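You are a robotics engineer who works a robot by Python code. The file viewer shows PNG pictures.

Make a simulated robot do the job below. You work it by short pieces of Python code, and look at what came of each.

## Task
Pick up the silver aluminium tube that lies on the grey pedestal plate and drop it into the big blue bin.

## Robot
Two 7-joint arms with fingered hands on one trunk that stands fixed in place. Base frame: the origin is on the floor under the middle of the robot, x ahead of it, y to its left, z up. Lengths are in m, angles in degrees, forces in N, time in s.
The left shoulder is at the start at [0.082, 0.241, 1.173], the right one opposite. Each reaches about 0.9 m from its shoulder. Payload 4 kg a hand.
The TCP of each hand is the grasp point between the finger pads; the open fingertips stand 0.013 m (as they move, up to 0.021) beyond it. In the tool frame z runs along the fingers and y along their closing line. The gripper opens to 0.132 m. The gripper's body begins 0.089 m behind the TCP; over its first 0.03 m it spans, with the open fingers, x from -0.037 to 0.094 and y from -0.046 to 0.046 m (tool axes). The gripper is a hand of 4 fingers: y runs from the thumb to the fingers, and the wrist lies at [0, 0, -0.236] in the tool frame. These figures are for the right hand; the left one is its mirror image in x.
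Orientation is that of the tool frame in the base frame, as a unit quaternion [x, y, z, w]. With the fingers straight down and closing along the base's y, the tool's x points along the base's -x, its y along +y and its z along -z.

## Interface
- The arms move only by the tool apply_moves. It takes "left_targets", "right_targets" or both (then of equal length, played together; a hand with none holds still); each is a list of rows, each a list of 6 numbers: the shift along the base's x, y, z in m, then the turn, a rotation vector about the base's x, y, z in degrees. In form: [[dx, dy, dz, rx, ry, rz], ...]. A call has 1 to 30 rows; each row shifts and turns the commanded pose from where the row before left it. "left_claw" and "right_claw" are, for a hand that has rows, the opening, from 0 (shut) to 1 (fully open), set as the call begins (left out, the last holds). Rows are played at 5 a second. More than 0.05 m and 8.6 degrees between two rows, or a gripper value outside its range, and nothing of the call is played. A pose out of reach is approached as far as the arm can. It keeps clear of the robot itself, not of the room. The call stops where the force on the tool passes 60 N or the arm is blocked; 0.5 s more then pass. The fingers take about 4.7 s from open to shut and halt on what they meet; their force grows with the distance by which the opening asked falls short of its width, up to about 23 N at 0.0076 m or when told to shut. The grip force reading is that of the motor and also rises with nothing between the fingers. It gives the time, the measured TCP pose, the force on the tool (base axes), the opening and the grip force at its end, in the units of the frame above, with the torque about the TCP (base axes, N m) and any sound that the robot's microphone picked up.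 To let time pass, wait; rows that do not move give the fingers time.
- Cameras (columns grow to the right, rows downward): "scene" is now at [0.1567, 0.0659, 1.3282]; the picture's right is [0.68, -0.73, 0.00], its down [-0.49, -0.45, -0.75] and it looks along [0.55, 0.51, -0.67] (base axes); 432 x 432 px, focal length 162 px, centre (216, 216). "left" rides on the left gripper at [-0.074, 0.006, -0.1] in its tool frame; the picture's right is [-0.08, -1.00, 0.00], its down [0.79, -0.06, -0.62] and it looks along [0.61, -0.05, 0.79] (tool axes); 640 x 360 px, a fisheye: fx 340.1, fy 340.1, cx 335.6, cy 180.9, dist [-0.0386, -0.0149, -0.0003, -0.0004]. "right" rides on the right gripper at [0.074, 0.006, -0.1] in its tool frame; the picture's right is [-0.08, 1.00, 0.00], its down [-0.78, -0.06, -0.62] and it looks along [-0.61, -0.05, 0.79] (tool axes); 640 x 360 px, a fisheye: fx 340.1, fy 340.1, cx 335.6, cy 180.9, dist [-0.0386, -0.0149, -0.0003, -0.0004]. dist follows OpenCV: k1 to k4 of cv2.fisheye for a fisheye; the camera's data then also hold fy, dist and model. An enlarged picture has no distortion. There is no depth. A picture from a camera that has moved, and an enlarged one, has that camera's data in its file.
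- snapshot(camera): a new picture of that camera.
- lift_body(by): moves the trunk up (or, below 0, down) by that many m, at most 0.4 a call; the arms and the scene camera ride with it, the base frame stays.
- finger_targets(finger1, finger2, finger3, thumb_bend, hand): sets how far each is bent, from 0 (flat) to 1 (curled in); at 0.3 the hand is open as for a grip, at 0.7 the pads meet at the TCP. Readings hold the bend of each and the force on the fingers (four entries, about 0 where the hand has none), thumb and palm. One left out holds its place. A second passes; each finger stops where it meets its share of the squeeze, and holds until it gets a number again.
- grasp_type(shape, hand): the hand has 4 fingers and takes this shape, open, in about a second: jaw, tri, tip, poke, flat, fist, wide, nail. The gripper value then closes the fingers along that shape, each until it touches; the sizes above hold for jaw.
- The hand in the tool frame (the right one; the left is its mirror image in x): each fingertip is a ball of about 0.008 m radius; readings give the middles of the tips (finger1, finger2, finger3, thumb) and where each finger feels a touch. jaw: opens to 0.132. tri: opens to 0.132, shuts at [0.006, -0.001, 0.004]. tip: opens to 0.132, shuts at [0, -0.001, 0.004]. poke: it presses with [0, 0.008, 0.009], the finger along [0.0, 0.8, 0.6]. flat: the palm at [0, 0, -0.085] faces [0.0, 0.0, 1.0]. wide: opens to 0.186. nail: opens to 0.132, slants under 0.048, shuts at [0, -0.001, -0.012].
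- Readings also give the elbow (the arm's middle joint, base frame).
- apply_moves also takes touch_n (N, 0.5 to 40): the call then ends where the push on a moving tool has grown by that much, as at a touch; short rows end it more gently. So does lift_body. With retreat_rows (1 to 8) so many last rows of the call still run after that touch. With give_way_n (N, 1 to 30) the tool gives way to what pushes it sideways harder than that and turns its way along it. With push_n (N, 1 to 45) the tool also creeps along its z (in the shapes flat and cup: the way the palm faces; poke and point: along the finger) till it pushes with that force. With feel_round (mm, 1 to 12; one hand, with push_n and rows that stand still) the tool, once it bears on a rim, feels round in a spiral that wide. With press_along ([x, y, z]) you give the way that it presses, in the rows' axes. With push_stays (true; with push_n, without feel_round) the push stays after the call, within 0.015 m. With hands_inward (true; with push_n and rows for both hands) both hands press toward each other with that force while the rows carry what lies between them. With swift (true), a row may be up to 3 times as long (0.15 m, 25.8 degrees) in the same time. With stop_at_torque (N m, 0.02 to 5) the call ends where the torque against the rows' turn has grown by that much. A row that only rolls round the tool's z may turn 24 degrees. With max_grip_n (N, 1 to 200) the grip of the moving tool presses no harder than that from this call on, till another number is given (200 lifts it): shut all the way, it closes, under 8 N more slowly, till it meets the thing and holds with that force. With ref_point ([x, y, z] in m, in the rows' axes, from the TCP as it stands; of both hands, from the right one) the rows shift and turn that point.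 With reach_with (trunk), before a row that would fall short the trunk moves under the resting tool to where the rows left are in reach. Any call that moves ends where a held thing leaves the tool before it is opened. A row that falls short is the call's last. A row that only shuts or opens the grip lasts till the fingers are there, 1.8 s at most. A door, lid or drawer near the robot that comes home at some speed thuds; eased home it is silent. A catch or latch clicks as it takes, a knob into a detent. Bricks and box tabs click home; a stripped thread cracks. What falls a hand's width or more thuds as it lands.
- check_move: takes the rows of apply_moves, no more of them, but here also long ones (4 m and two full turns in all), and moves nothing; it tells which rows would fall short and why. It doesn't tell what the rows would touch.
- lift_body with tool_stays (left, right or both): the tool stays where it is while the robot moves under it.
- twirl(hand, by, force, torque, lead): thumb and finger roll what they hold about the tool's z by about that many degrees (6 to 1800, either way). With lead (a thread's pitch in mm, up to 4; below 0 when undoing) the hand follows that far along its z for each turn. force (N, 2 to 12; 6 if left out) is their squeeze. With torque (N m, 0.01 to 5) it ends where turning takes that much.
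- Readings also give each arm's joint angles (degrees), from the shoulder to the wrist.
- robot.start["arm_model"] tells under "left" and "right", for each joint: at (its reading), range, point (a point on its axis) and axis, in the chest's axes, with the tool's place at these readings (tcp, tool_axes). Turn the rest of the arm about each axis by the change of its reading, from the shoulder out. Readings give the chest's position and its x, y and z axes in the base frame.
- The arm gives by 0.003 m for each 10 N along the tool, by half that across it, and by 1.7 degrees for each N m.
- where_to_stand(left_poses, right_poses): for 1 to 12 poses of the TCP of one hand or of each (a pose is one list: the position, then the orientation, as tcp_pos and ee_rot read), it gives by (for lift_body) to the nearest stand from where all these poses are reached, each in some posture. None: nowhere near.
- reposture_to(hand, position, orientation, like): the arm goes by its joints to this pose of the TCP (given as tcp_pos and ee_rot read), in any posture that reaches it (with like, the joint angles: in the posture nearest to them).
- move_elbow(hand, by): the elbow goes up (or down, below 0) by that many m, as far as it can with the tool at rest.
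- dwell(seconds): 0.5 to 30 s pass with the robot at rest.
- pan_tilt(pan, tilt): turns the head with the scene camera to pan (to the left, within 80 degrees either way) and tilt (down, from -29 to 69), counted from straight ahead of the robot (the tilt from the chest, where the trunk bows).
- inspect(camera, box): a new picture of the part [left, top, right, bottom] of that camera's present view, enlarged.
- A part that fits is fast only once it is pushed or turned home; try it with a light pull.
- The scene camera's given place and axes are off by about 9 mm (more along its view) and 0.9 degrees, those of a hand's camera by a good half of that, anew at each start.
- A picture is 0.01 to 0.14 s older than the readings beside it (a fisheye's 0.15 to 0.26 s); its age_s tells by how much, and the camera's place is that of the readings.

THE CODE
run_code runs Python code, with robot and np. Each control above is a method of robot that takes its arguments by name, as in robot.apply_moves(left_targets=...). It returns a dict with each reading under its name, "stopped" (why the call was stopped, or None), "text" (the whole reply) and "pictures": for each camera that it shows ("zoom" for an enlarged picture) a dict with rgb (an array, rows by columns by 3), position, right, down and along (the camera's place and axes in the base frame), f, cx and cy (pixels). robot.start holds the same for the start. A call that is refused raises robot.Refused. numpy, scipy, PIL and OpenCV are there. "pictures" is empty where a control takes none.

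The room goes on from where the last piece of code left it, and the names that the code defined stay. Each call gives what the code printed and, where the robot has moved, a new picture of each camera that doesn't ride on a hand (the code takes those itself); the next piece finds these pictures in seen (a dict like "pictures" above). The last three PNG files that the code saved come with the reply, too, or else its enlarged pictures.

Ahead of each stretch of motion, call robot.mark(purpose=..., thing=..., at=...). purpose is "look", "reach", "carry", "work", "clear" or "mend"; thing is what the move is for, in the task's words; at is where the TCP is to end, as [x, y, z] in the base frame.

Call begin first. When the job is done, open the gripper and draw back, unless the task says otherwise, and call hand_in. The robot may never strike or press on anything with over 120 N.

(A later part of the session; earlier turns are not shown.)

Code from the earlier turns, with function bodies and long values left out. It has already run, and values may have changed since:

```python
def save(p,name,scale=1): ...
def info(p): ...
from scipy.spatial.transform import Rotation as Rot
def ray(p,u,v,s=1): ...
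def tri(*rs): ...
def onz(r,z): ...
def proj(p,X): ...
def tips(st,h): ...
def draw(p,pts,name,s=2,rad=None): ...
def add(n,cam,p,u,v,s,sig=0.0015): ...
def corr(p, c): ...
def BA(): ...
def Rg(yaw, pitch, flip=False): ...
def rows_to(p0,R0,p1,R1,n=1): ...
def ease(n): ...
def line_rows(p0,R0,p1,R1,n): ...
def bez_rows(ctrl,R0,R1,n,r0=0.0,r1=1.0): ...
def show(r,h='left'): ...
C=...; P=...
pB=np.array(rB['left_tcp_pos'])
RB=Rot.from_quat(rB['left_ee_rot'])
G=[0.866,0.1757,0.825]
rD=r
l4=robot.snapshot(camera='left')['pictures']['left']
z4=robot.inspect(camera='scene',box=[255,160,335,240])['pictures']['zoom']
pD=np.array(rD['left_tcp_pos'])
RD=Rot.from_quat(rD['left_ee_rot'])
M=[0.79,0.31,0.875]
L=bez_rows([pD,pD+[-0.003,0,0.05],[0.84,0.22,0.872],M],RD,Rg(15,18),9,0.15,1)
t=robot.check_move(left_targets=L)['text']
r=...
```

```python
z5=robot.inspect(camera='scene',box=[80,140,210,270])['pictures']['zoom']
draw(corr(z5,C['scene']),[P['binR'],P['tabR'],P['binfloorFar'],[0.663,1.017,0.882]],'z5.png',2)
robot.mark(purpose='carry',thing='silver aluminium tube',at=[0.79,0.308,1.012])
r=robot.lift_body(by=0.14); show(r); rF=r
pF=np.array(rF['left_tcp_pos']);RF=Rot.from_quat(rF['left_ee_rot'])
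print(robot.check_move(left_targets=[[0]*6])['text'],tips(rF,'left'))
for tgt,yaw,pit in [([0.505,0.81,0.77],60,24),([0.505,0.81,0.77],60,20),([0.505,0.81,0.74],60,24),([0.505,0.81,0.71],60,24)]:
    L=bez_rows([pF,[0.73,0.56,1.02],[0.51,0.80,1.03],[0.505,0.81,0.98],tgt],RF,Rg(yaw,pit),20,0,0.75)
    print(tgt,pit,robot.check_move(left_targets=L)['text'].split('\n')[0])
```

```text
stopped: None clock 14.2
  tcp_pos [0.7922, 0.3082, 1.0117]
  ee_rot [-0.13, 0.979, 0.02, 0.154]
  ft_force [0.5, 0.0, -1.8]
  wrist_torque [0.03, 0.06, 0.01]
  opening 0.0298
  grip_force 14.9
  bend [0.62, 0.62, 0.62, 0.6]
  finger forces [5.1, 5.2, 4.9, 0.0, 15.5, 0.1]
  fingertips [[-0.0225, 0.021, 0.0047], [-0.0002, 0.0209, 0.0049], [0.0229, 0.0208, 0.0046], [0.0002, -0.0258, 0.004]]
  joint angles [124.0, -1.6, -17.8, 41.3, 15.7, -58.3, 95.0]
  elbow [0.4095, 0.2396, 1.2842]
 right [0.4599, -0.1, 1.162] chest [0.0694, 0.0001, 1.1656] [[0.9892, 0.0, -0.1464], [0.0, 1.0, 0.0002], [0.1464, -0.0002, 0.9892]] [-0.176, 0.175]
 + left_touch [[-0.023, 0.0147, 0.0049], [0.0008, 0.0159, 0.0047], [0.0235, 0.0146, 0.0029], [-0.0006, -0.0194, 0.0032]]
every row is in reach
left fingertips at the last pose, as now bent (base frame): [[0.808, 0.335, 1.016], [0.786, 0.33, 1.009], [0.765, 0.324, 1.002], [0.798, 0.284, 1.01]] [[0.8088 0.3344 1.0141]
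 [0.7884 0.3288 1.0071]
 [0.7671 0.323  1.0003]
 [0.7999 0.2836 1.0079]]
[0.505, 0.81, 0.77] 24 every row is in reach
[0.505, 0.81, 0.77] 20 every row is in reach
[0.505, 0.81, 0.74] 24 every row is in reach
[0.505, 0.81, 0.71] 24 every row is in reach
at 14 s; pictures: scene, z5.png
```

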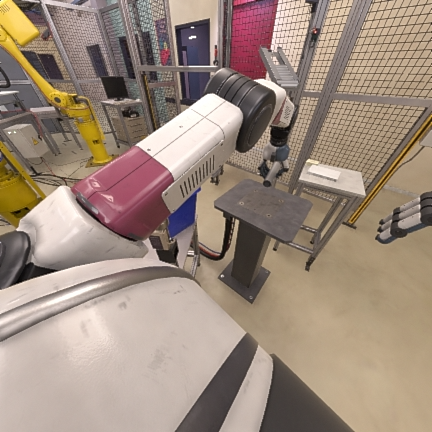

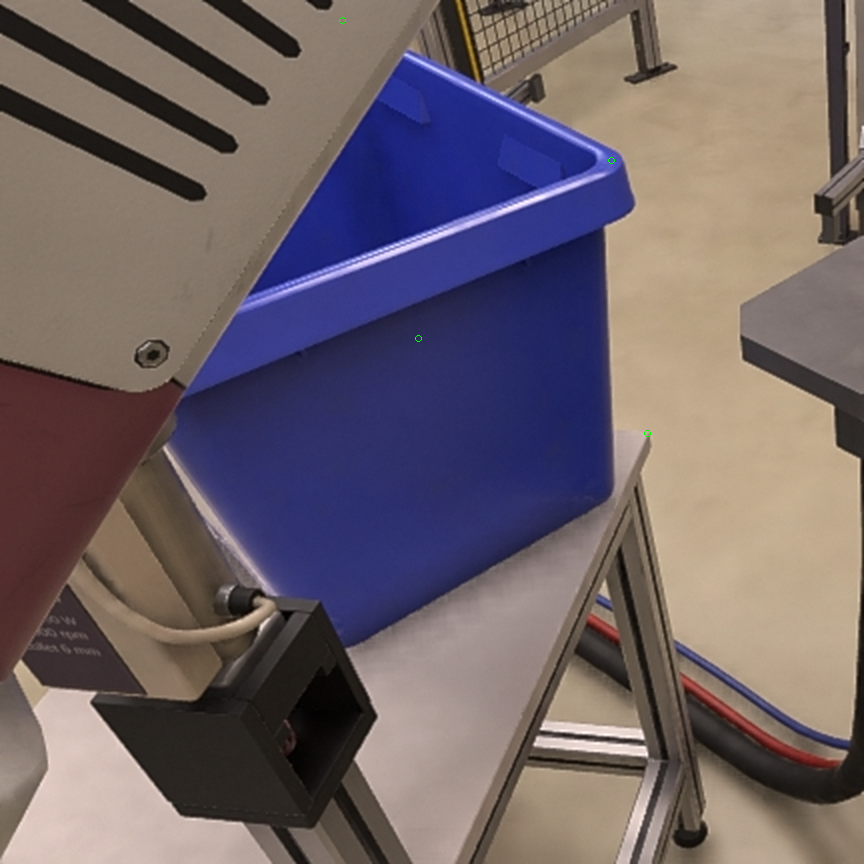

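```python
T=[0.505,0.80,0.94]
L=bez_rows([pF,[0.75,0.53,1.015],[0.525,0.785,1.03],T],RF,Rg(60,19),15,0,0.95)
print(np.round(np.cumsum(L,0)[:,:3]+pF,3), np.linalg.norm(np.array(L)[:,:3],axis=1).max())
t=robot.check_move(left_targets=L)['text']; print(t)
if t.startswith('every row'):
    robot.mark(purpose='carry',thing='silver aluminium tube',at=T)
    r=robot.apply_moves(left_targets=L); show(r); rG=r
    l6=robot.snapshot(camera='left')['pictures']['left']; save(l6,'l6.png',2)
    z6=robot.inspect(camera='left',box=[40,0,640,360])['pictures']['zoom']; print(info(z6))
    draw(corr(z6,C['left']),[P['binR'],P['binN'],P['binL'],P['spindle'],P['binfloorFar'],[0.505,0.80,0.605]],'z6.png',2)
```

```text
[[0.79  0.32  1.012]
 [0.783 0.349 1.012]
 [0.768 0.393 1.013]
 [0.751 0.436 1.014]
 [0.731 0.479 1.015]
 [0.709 0.52  1.015]
 [0.686 0.561 1.014]
 [0.661 0.6   1.013]
 [0.635 0.639 1.01 ]
 [0.608 0.677 1.006]
 [0.58  0.714 1.   ]
 [0.552 0.749 0.989]
 [0.523 0.781 0.971]
 [0.509 0.797 0.951]
 [0.505 0.8   0.94 ]] 0.04673387146744363
every row is in reach
left fingertips at the last pose, as now bent (base frame): [[0.497, 0.831, 0.945], [0.486, 0.813, 0.938], [0.475, 0.794, 0.931], [0.526, 0.789, 0.939]]
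stopped: None clock 17.8
  tcp_pos [0.5035, 0.7999, 0.9427]
  ee_rot [-0.491, 0.856, 0.082, 0.144]
  ft_force [-0.6, 0.1, -1.5]
  wrist_torque [0.0, 0.03, 0.06]
  opening 0.0298
  grip_force 15.0
  bend [0.62, 0.62, 0.62, 0.6]
  finger forces [5.1, 5.3, 4.9, 0.0, 15.5, 0.0]
  fingertips [[-0.0225, 0.021, 0.0047], [-0.0002, 0.0209, 0.0049], [0.0229, 0.0208, 0.0046], [0.0002, -0.0258, 0.004]]
  joint angles [131.5, 41.3, -38.6, 51.6, 15.4, -45.3, 90.1]
  elbow [0.3092, 0.4796, 1.276]
 right [0.4571, -0.0999, 1.1654] chest [0.0667, 0.0003, 1.1654] [[0.9896, 0.0001, -0.1442], [-0.0001, 1.0, 0.0001], [0.1442, -0.0001, 0.9896]] [-0.176, 0.175]
 + left_touch [[-0.0231, 0.0145, 0.0049], [-0.0001, 0.0149, 0.0052], [0.0231, 0.0152, 0.0038], [0.0001, -0.0195, 0.004]]
 + left joints allow a turn about the tool's z of [290.0, -90.0]
{'position': array([0.5159, 0.8359, 1.0605]), 'right': array([ 0.8981, -0.4391,  0.0252]), 'down': array([-0.4225, -0.8454,  0.3269]), 'along': array([-0.1223, -0.3043, -0.9447]), 'f': 149.2, 'cx': 319.8, 'cy': 319.8, 'age_s': 0.182}
at 18 s; pictures: scene, l6.png, z6.png
```

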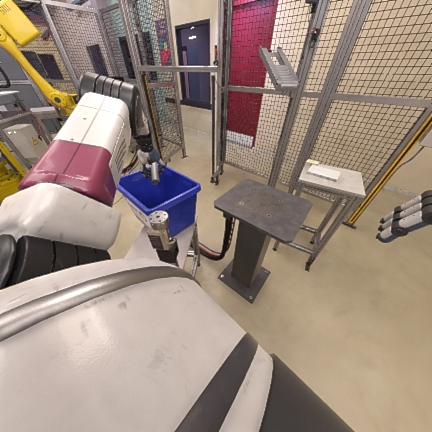

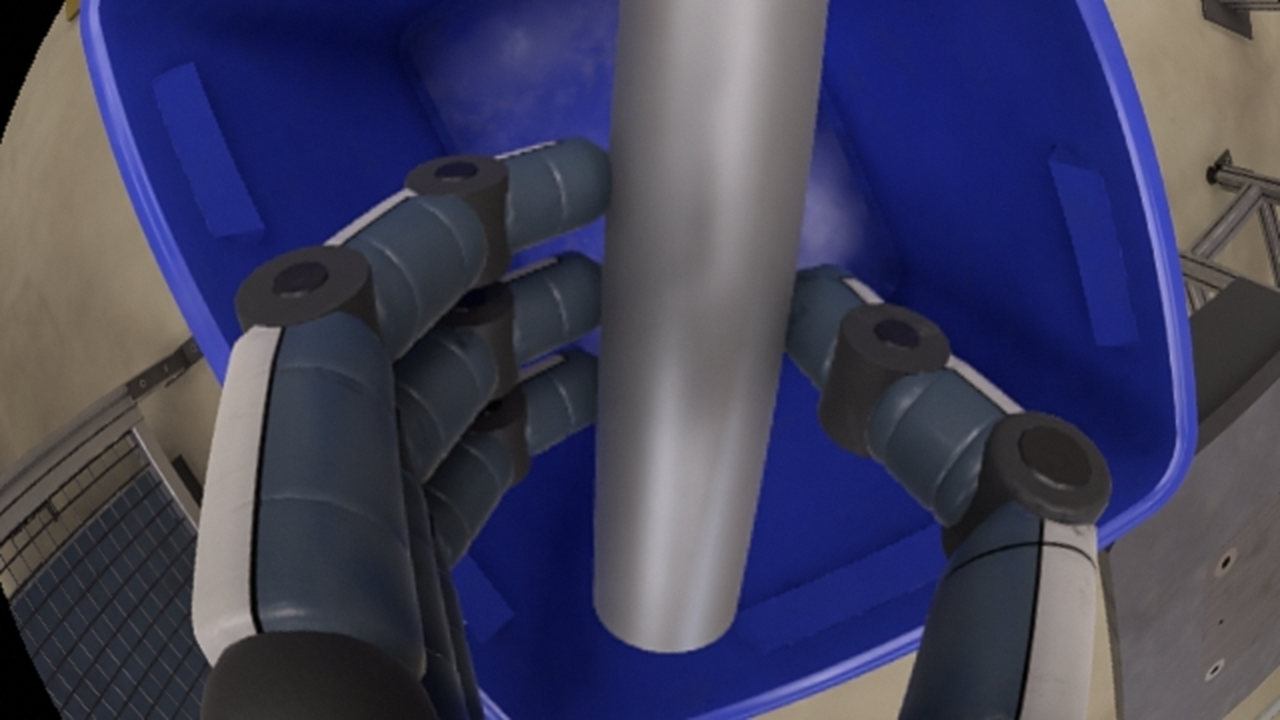

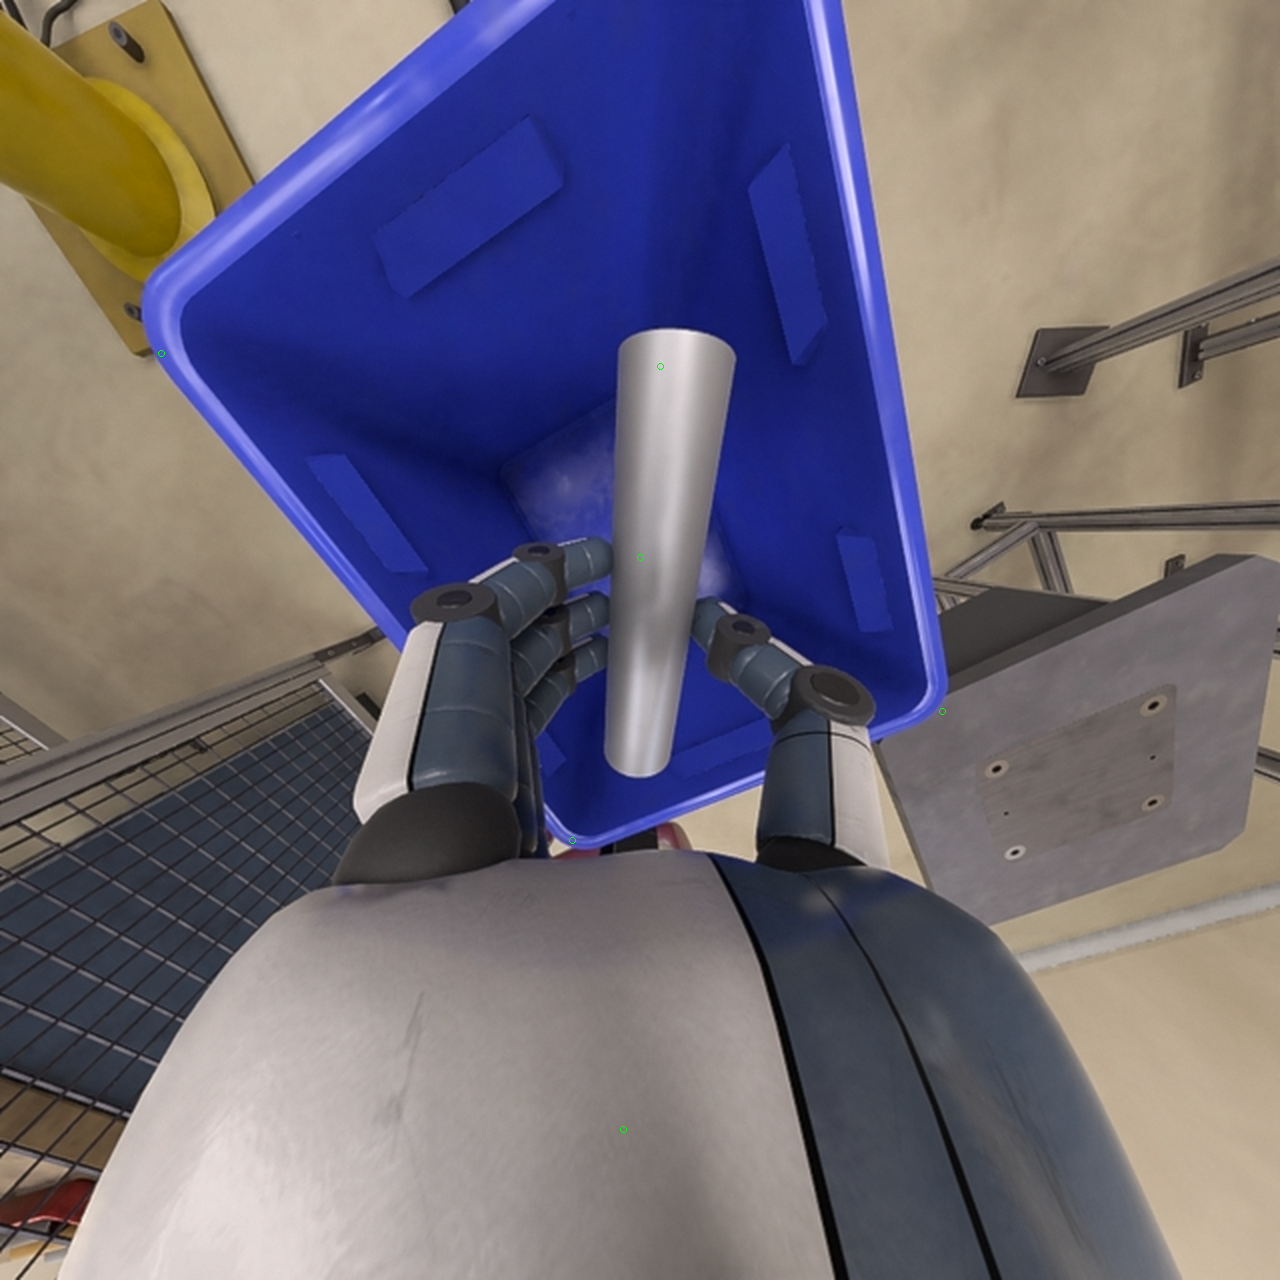

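```python
pG=np.array(rG['left_tcp_pos']);RG=Rot.from_quat(rG['left_ee_rot'])
T2=[0.503,0.80,0.745]
L=line_rows(pG,RG,T2,Rg(60,21),8)
t=robot.check_move(left_targets=L)['text']; print(t)
if t.startswith('every row'):
    robot.mark(purpose='carry',thing='silver aluminium tube',at=T2)
    r=robot.apply_moves(left_targets=L); show(r); rH=r
    l7=robot.snapshot(camera='left')['pictures']['left']; save(l7,'l7.png',2)
    z7=robot.inspect(camera='scene',box=[70,130,230,290])['pictures']['zoom']; save(z7,'z7.png',2)
```

```text
every row is in reach
left fingertips at the last pose, as now bent (base frame): [[0.496, 0.831, 0.749], [0.485, 0.813, 0.74], [0.475, 0.794, 0.732], [0.526, 0.789, 0.741]]
stopped: None clock 19.7
  tcp_pos [0.5026, 0.7995, 0.7458]
  ee_rot [-0.493, 0.852, 0.088, 0.155]
  ft_force [0.4, 0.0, -0.6]
  wrist_torque [0.01, 0.0, 0.03]
  opening 0.0298
  grip_force 14.9
  bend [0.62, 0.62, 0.62, 0.6]
  finger forces [5.1, 5.3, 4.9, 0.0, 15.5, 0.0]
  fingertips [[-0.0225, 0.021, 0.0047], [-0.0002, 0.0209, 0.0049], [0.0229, 0.0208, 0.0046], [0.0002, -0.0258, 0.004]]
  joint angles [97.5, 46.7, -17.4, 37.9, 22.9, -33.1, 89.5]
  elbow [0.3176, 0.4968, 1.1305]
 right [0.4572, -0.0998, 1.1654] chest [0.0668, 0.0005, 1.1654] [[0.9895, 0.0, -0.1443], [0.0, 1.0, -0.0001], [0.1443, 0.0001, 0.9895]] [-0.176, 0.175]
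 + left_touch [[-0.0225, 0.0148, 0.0046], [0.0006, 0.0153, 0.0052], [0.0227, 0.0153, 0.0033], [-0.0003, -0.0198, 0.0038]]
 + left joints allow a turn about the tool's z of [290.0, -90.0]
at 20 s; pictures: scene, l7.png, z7.png
```

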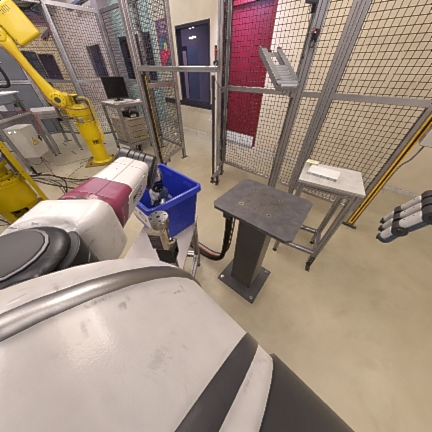

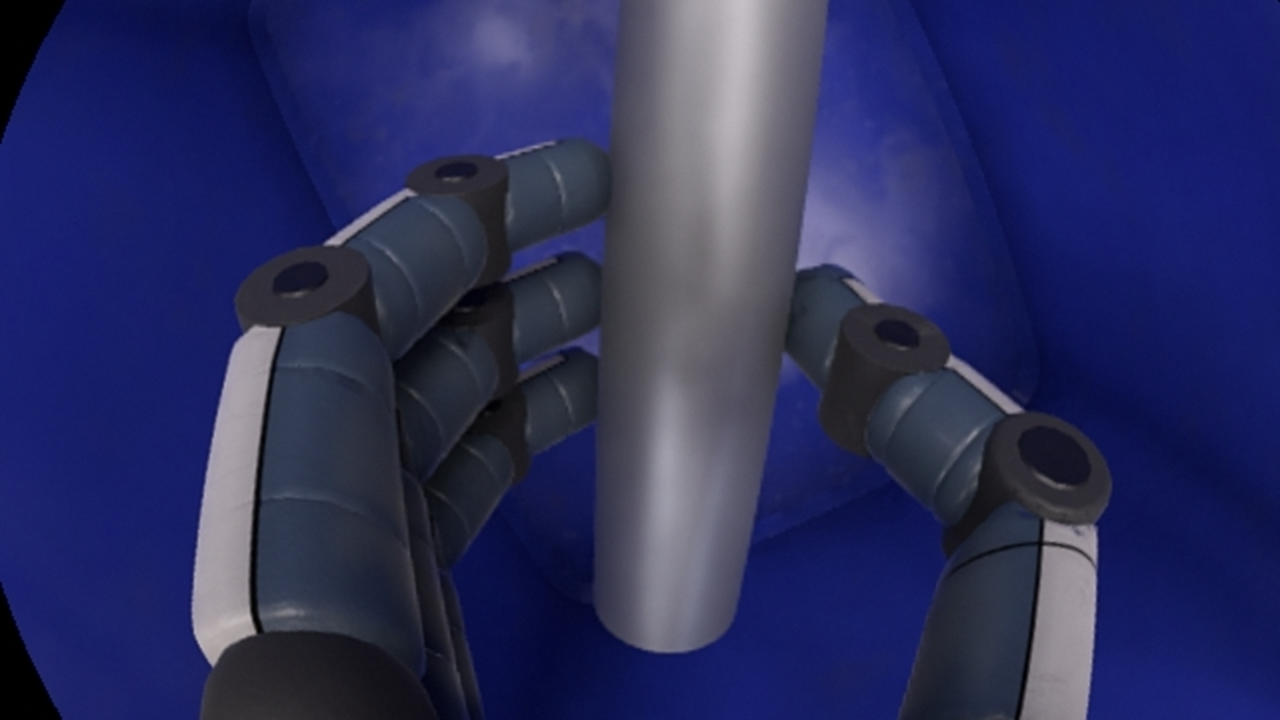

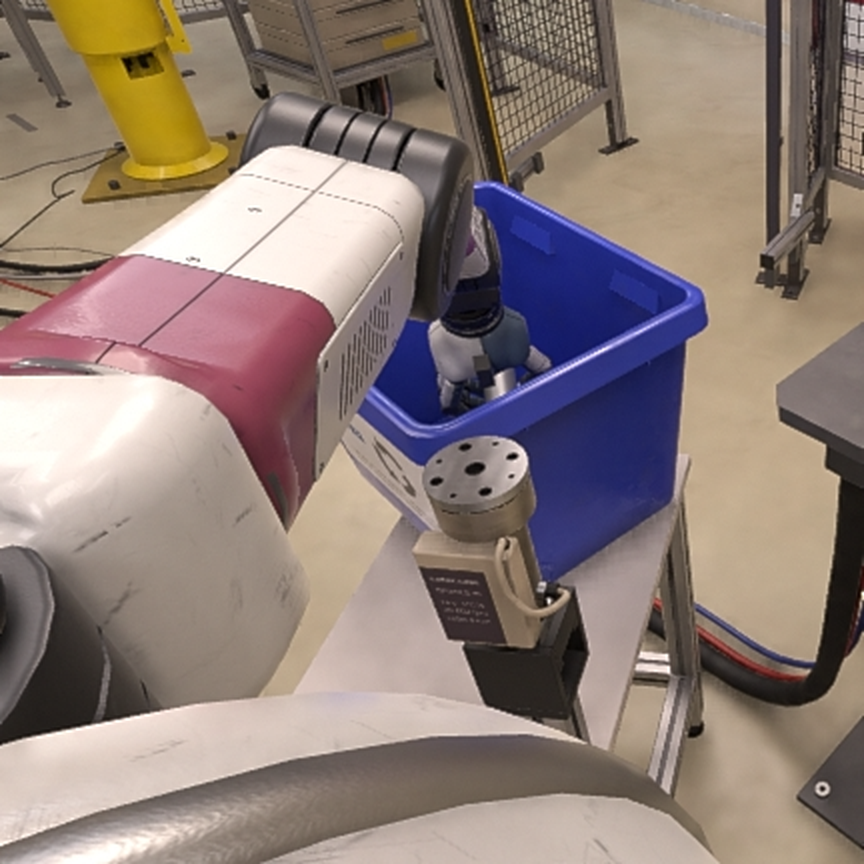

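```python
pH=np.array(rH['left_tcp_pos']);RH=Rot.from_quat(rH['left_ee_rot'])
U=[0.50,0.795,1.04]
L=[[0]*6]*4+line_rows(pH,RH,U,RH,9)
t=robot.check_move(left_targets=L)['text']; print(t)
if t.startswith('every row'):
    robot.mark(purpose='clear',thing='silver aluminium tube',at=U)
    r=robot.apply_moves(left_targets=L,left_claw=1.0); show(r); rI=r
    l8=robot.snapshot(camera='left')['pictures']['left']; save(l8,'l8.png',2)
    z8=robot.inspect(camera='scene',box=[90,120,330,290])['pictures']['zoom']
    draw(corr(z8,C['scene']),[P['binR'],P['binN'],P['binL'],P['spindle']],'z8.png',2.5)
```

```text
every row is in reach
left fingertips at the last pose, as now bent (base frame): [[0.493, 0.827, 1.043], [0.483, 0.808, 1.035], [0.472, 0.789, 1.026], [0.523, 0.784, 1.035]]
stopped: None clock 24.5
  tcp_pos [0.4986, 0.7964, 1.0395]
  ee_rot [-0.492, 0.852, 0.092, 0.154]
  ft_force [-0.2, -0.1, 0.3]
  wrist_torque [0.03, -0.03, -0.03]
  opening 0.1315
  grip_force 0.0
  bend [0.3, 0.3, 0.3, 0.29]
  finger forces [0.1, 0.0, 0.1, 0.0, 0.0, 0.1]
  fingertips [[-0.0229, 0.0741, 0.0049], [0.0003, 0.0737, 0.005], [0.0229, 0.0741, 0.0055], [0.0001, -0.0761, 0.004]]
  joint angles [142.0, 35.7, -46.7, 54.1, 14.7, -51.2, 90.6]
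  elbow [0.2938, 0.4591, 1.3316]
 right [0.4571, -0.0998, 1.1653] chest [0.0667, 0.0005, 1.1653] [[0.9895, 0.0, -0.1443], [0.0, 1.0, -0.0001], [0.1443, 0.0001, 0.9895]] [-0.176, 0.175]
 + left joints allow a turn about the tool's z of [290.0, -90.0]
at 24 s; pictures: scene, l8.png, z8.png
```

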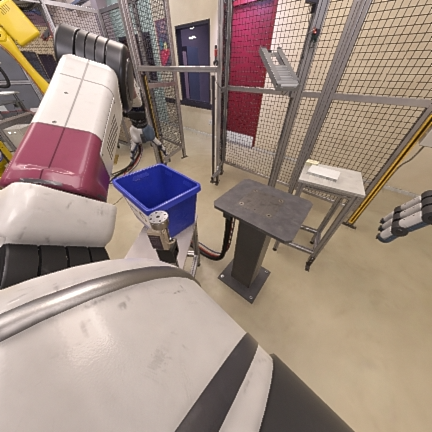

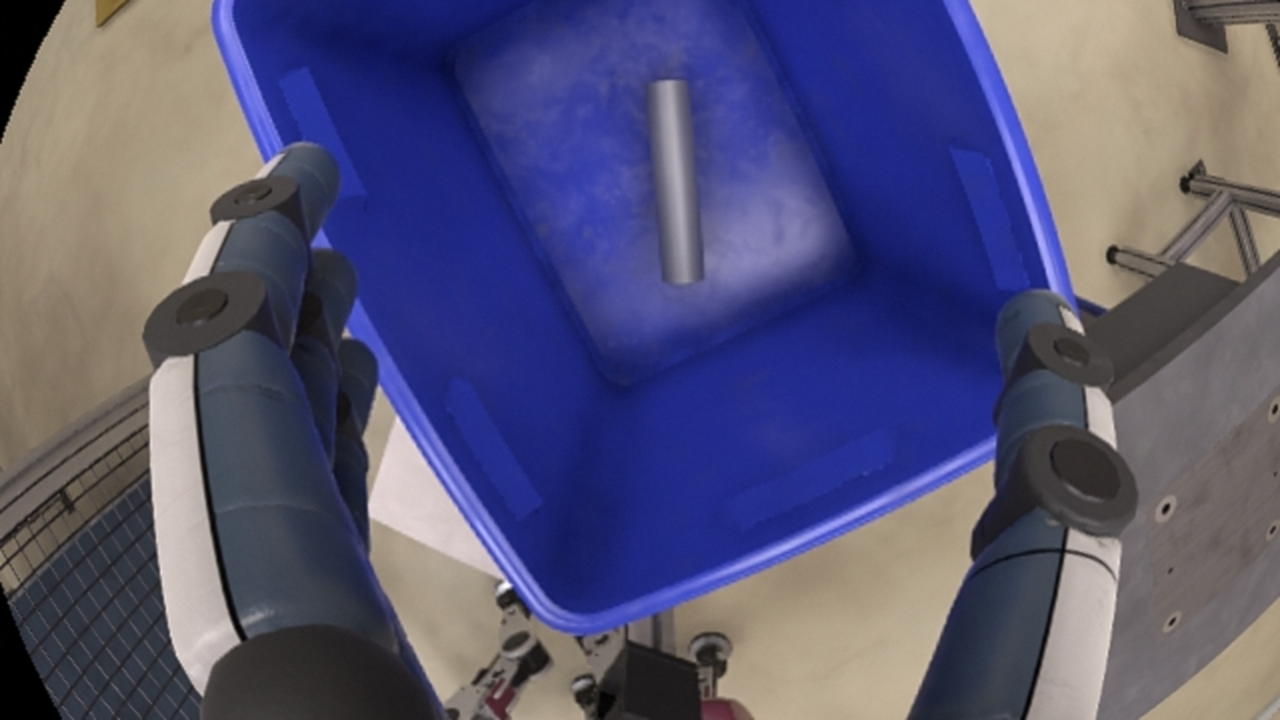

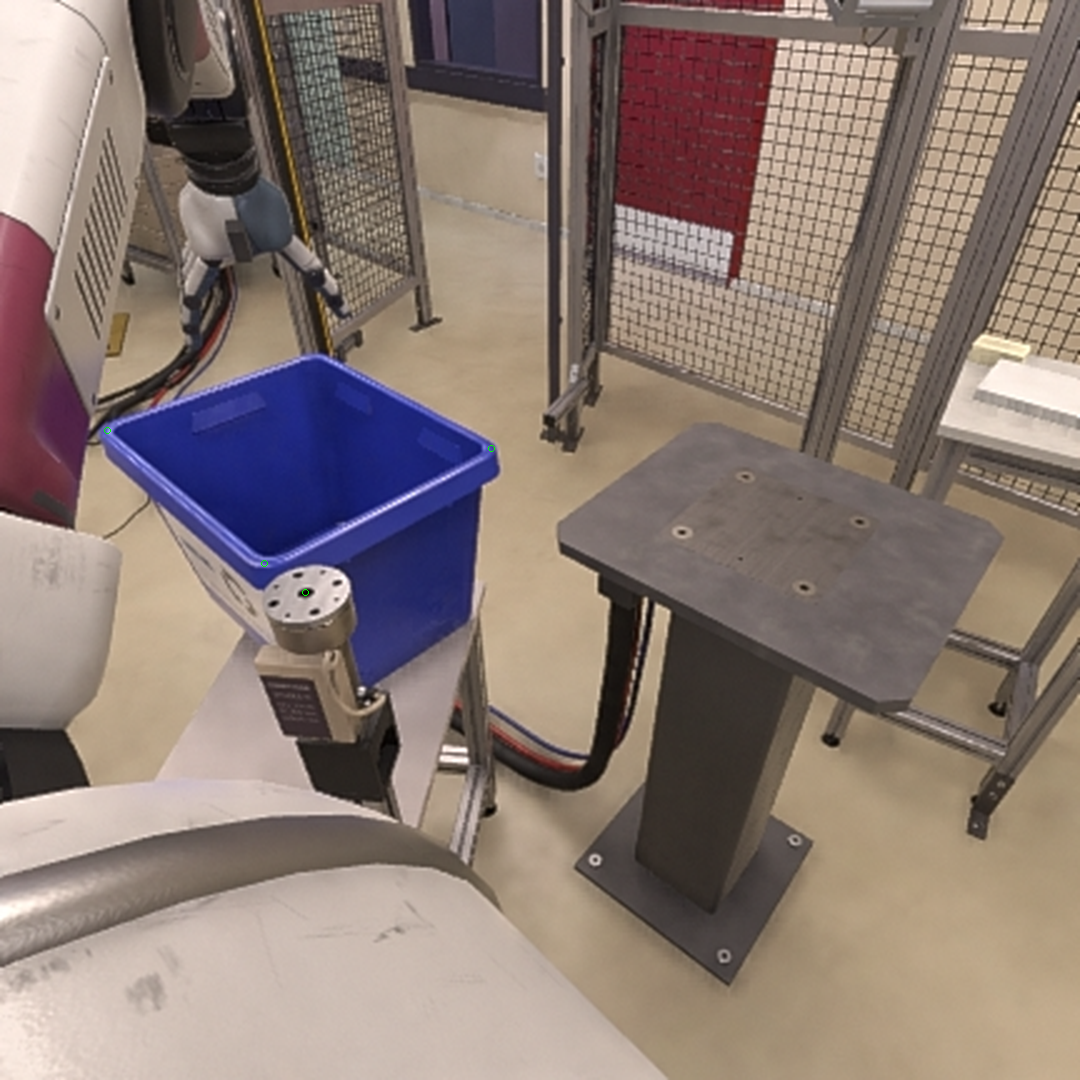

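Request:
hand_in()

```text
Handed in.
```

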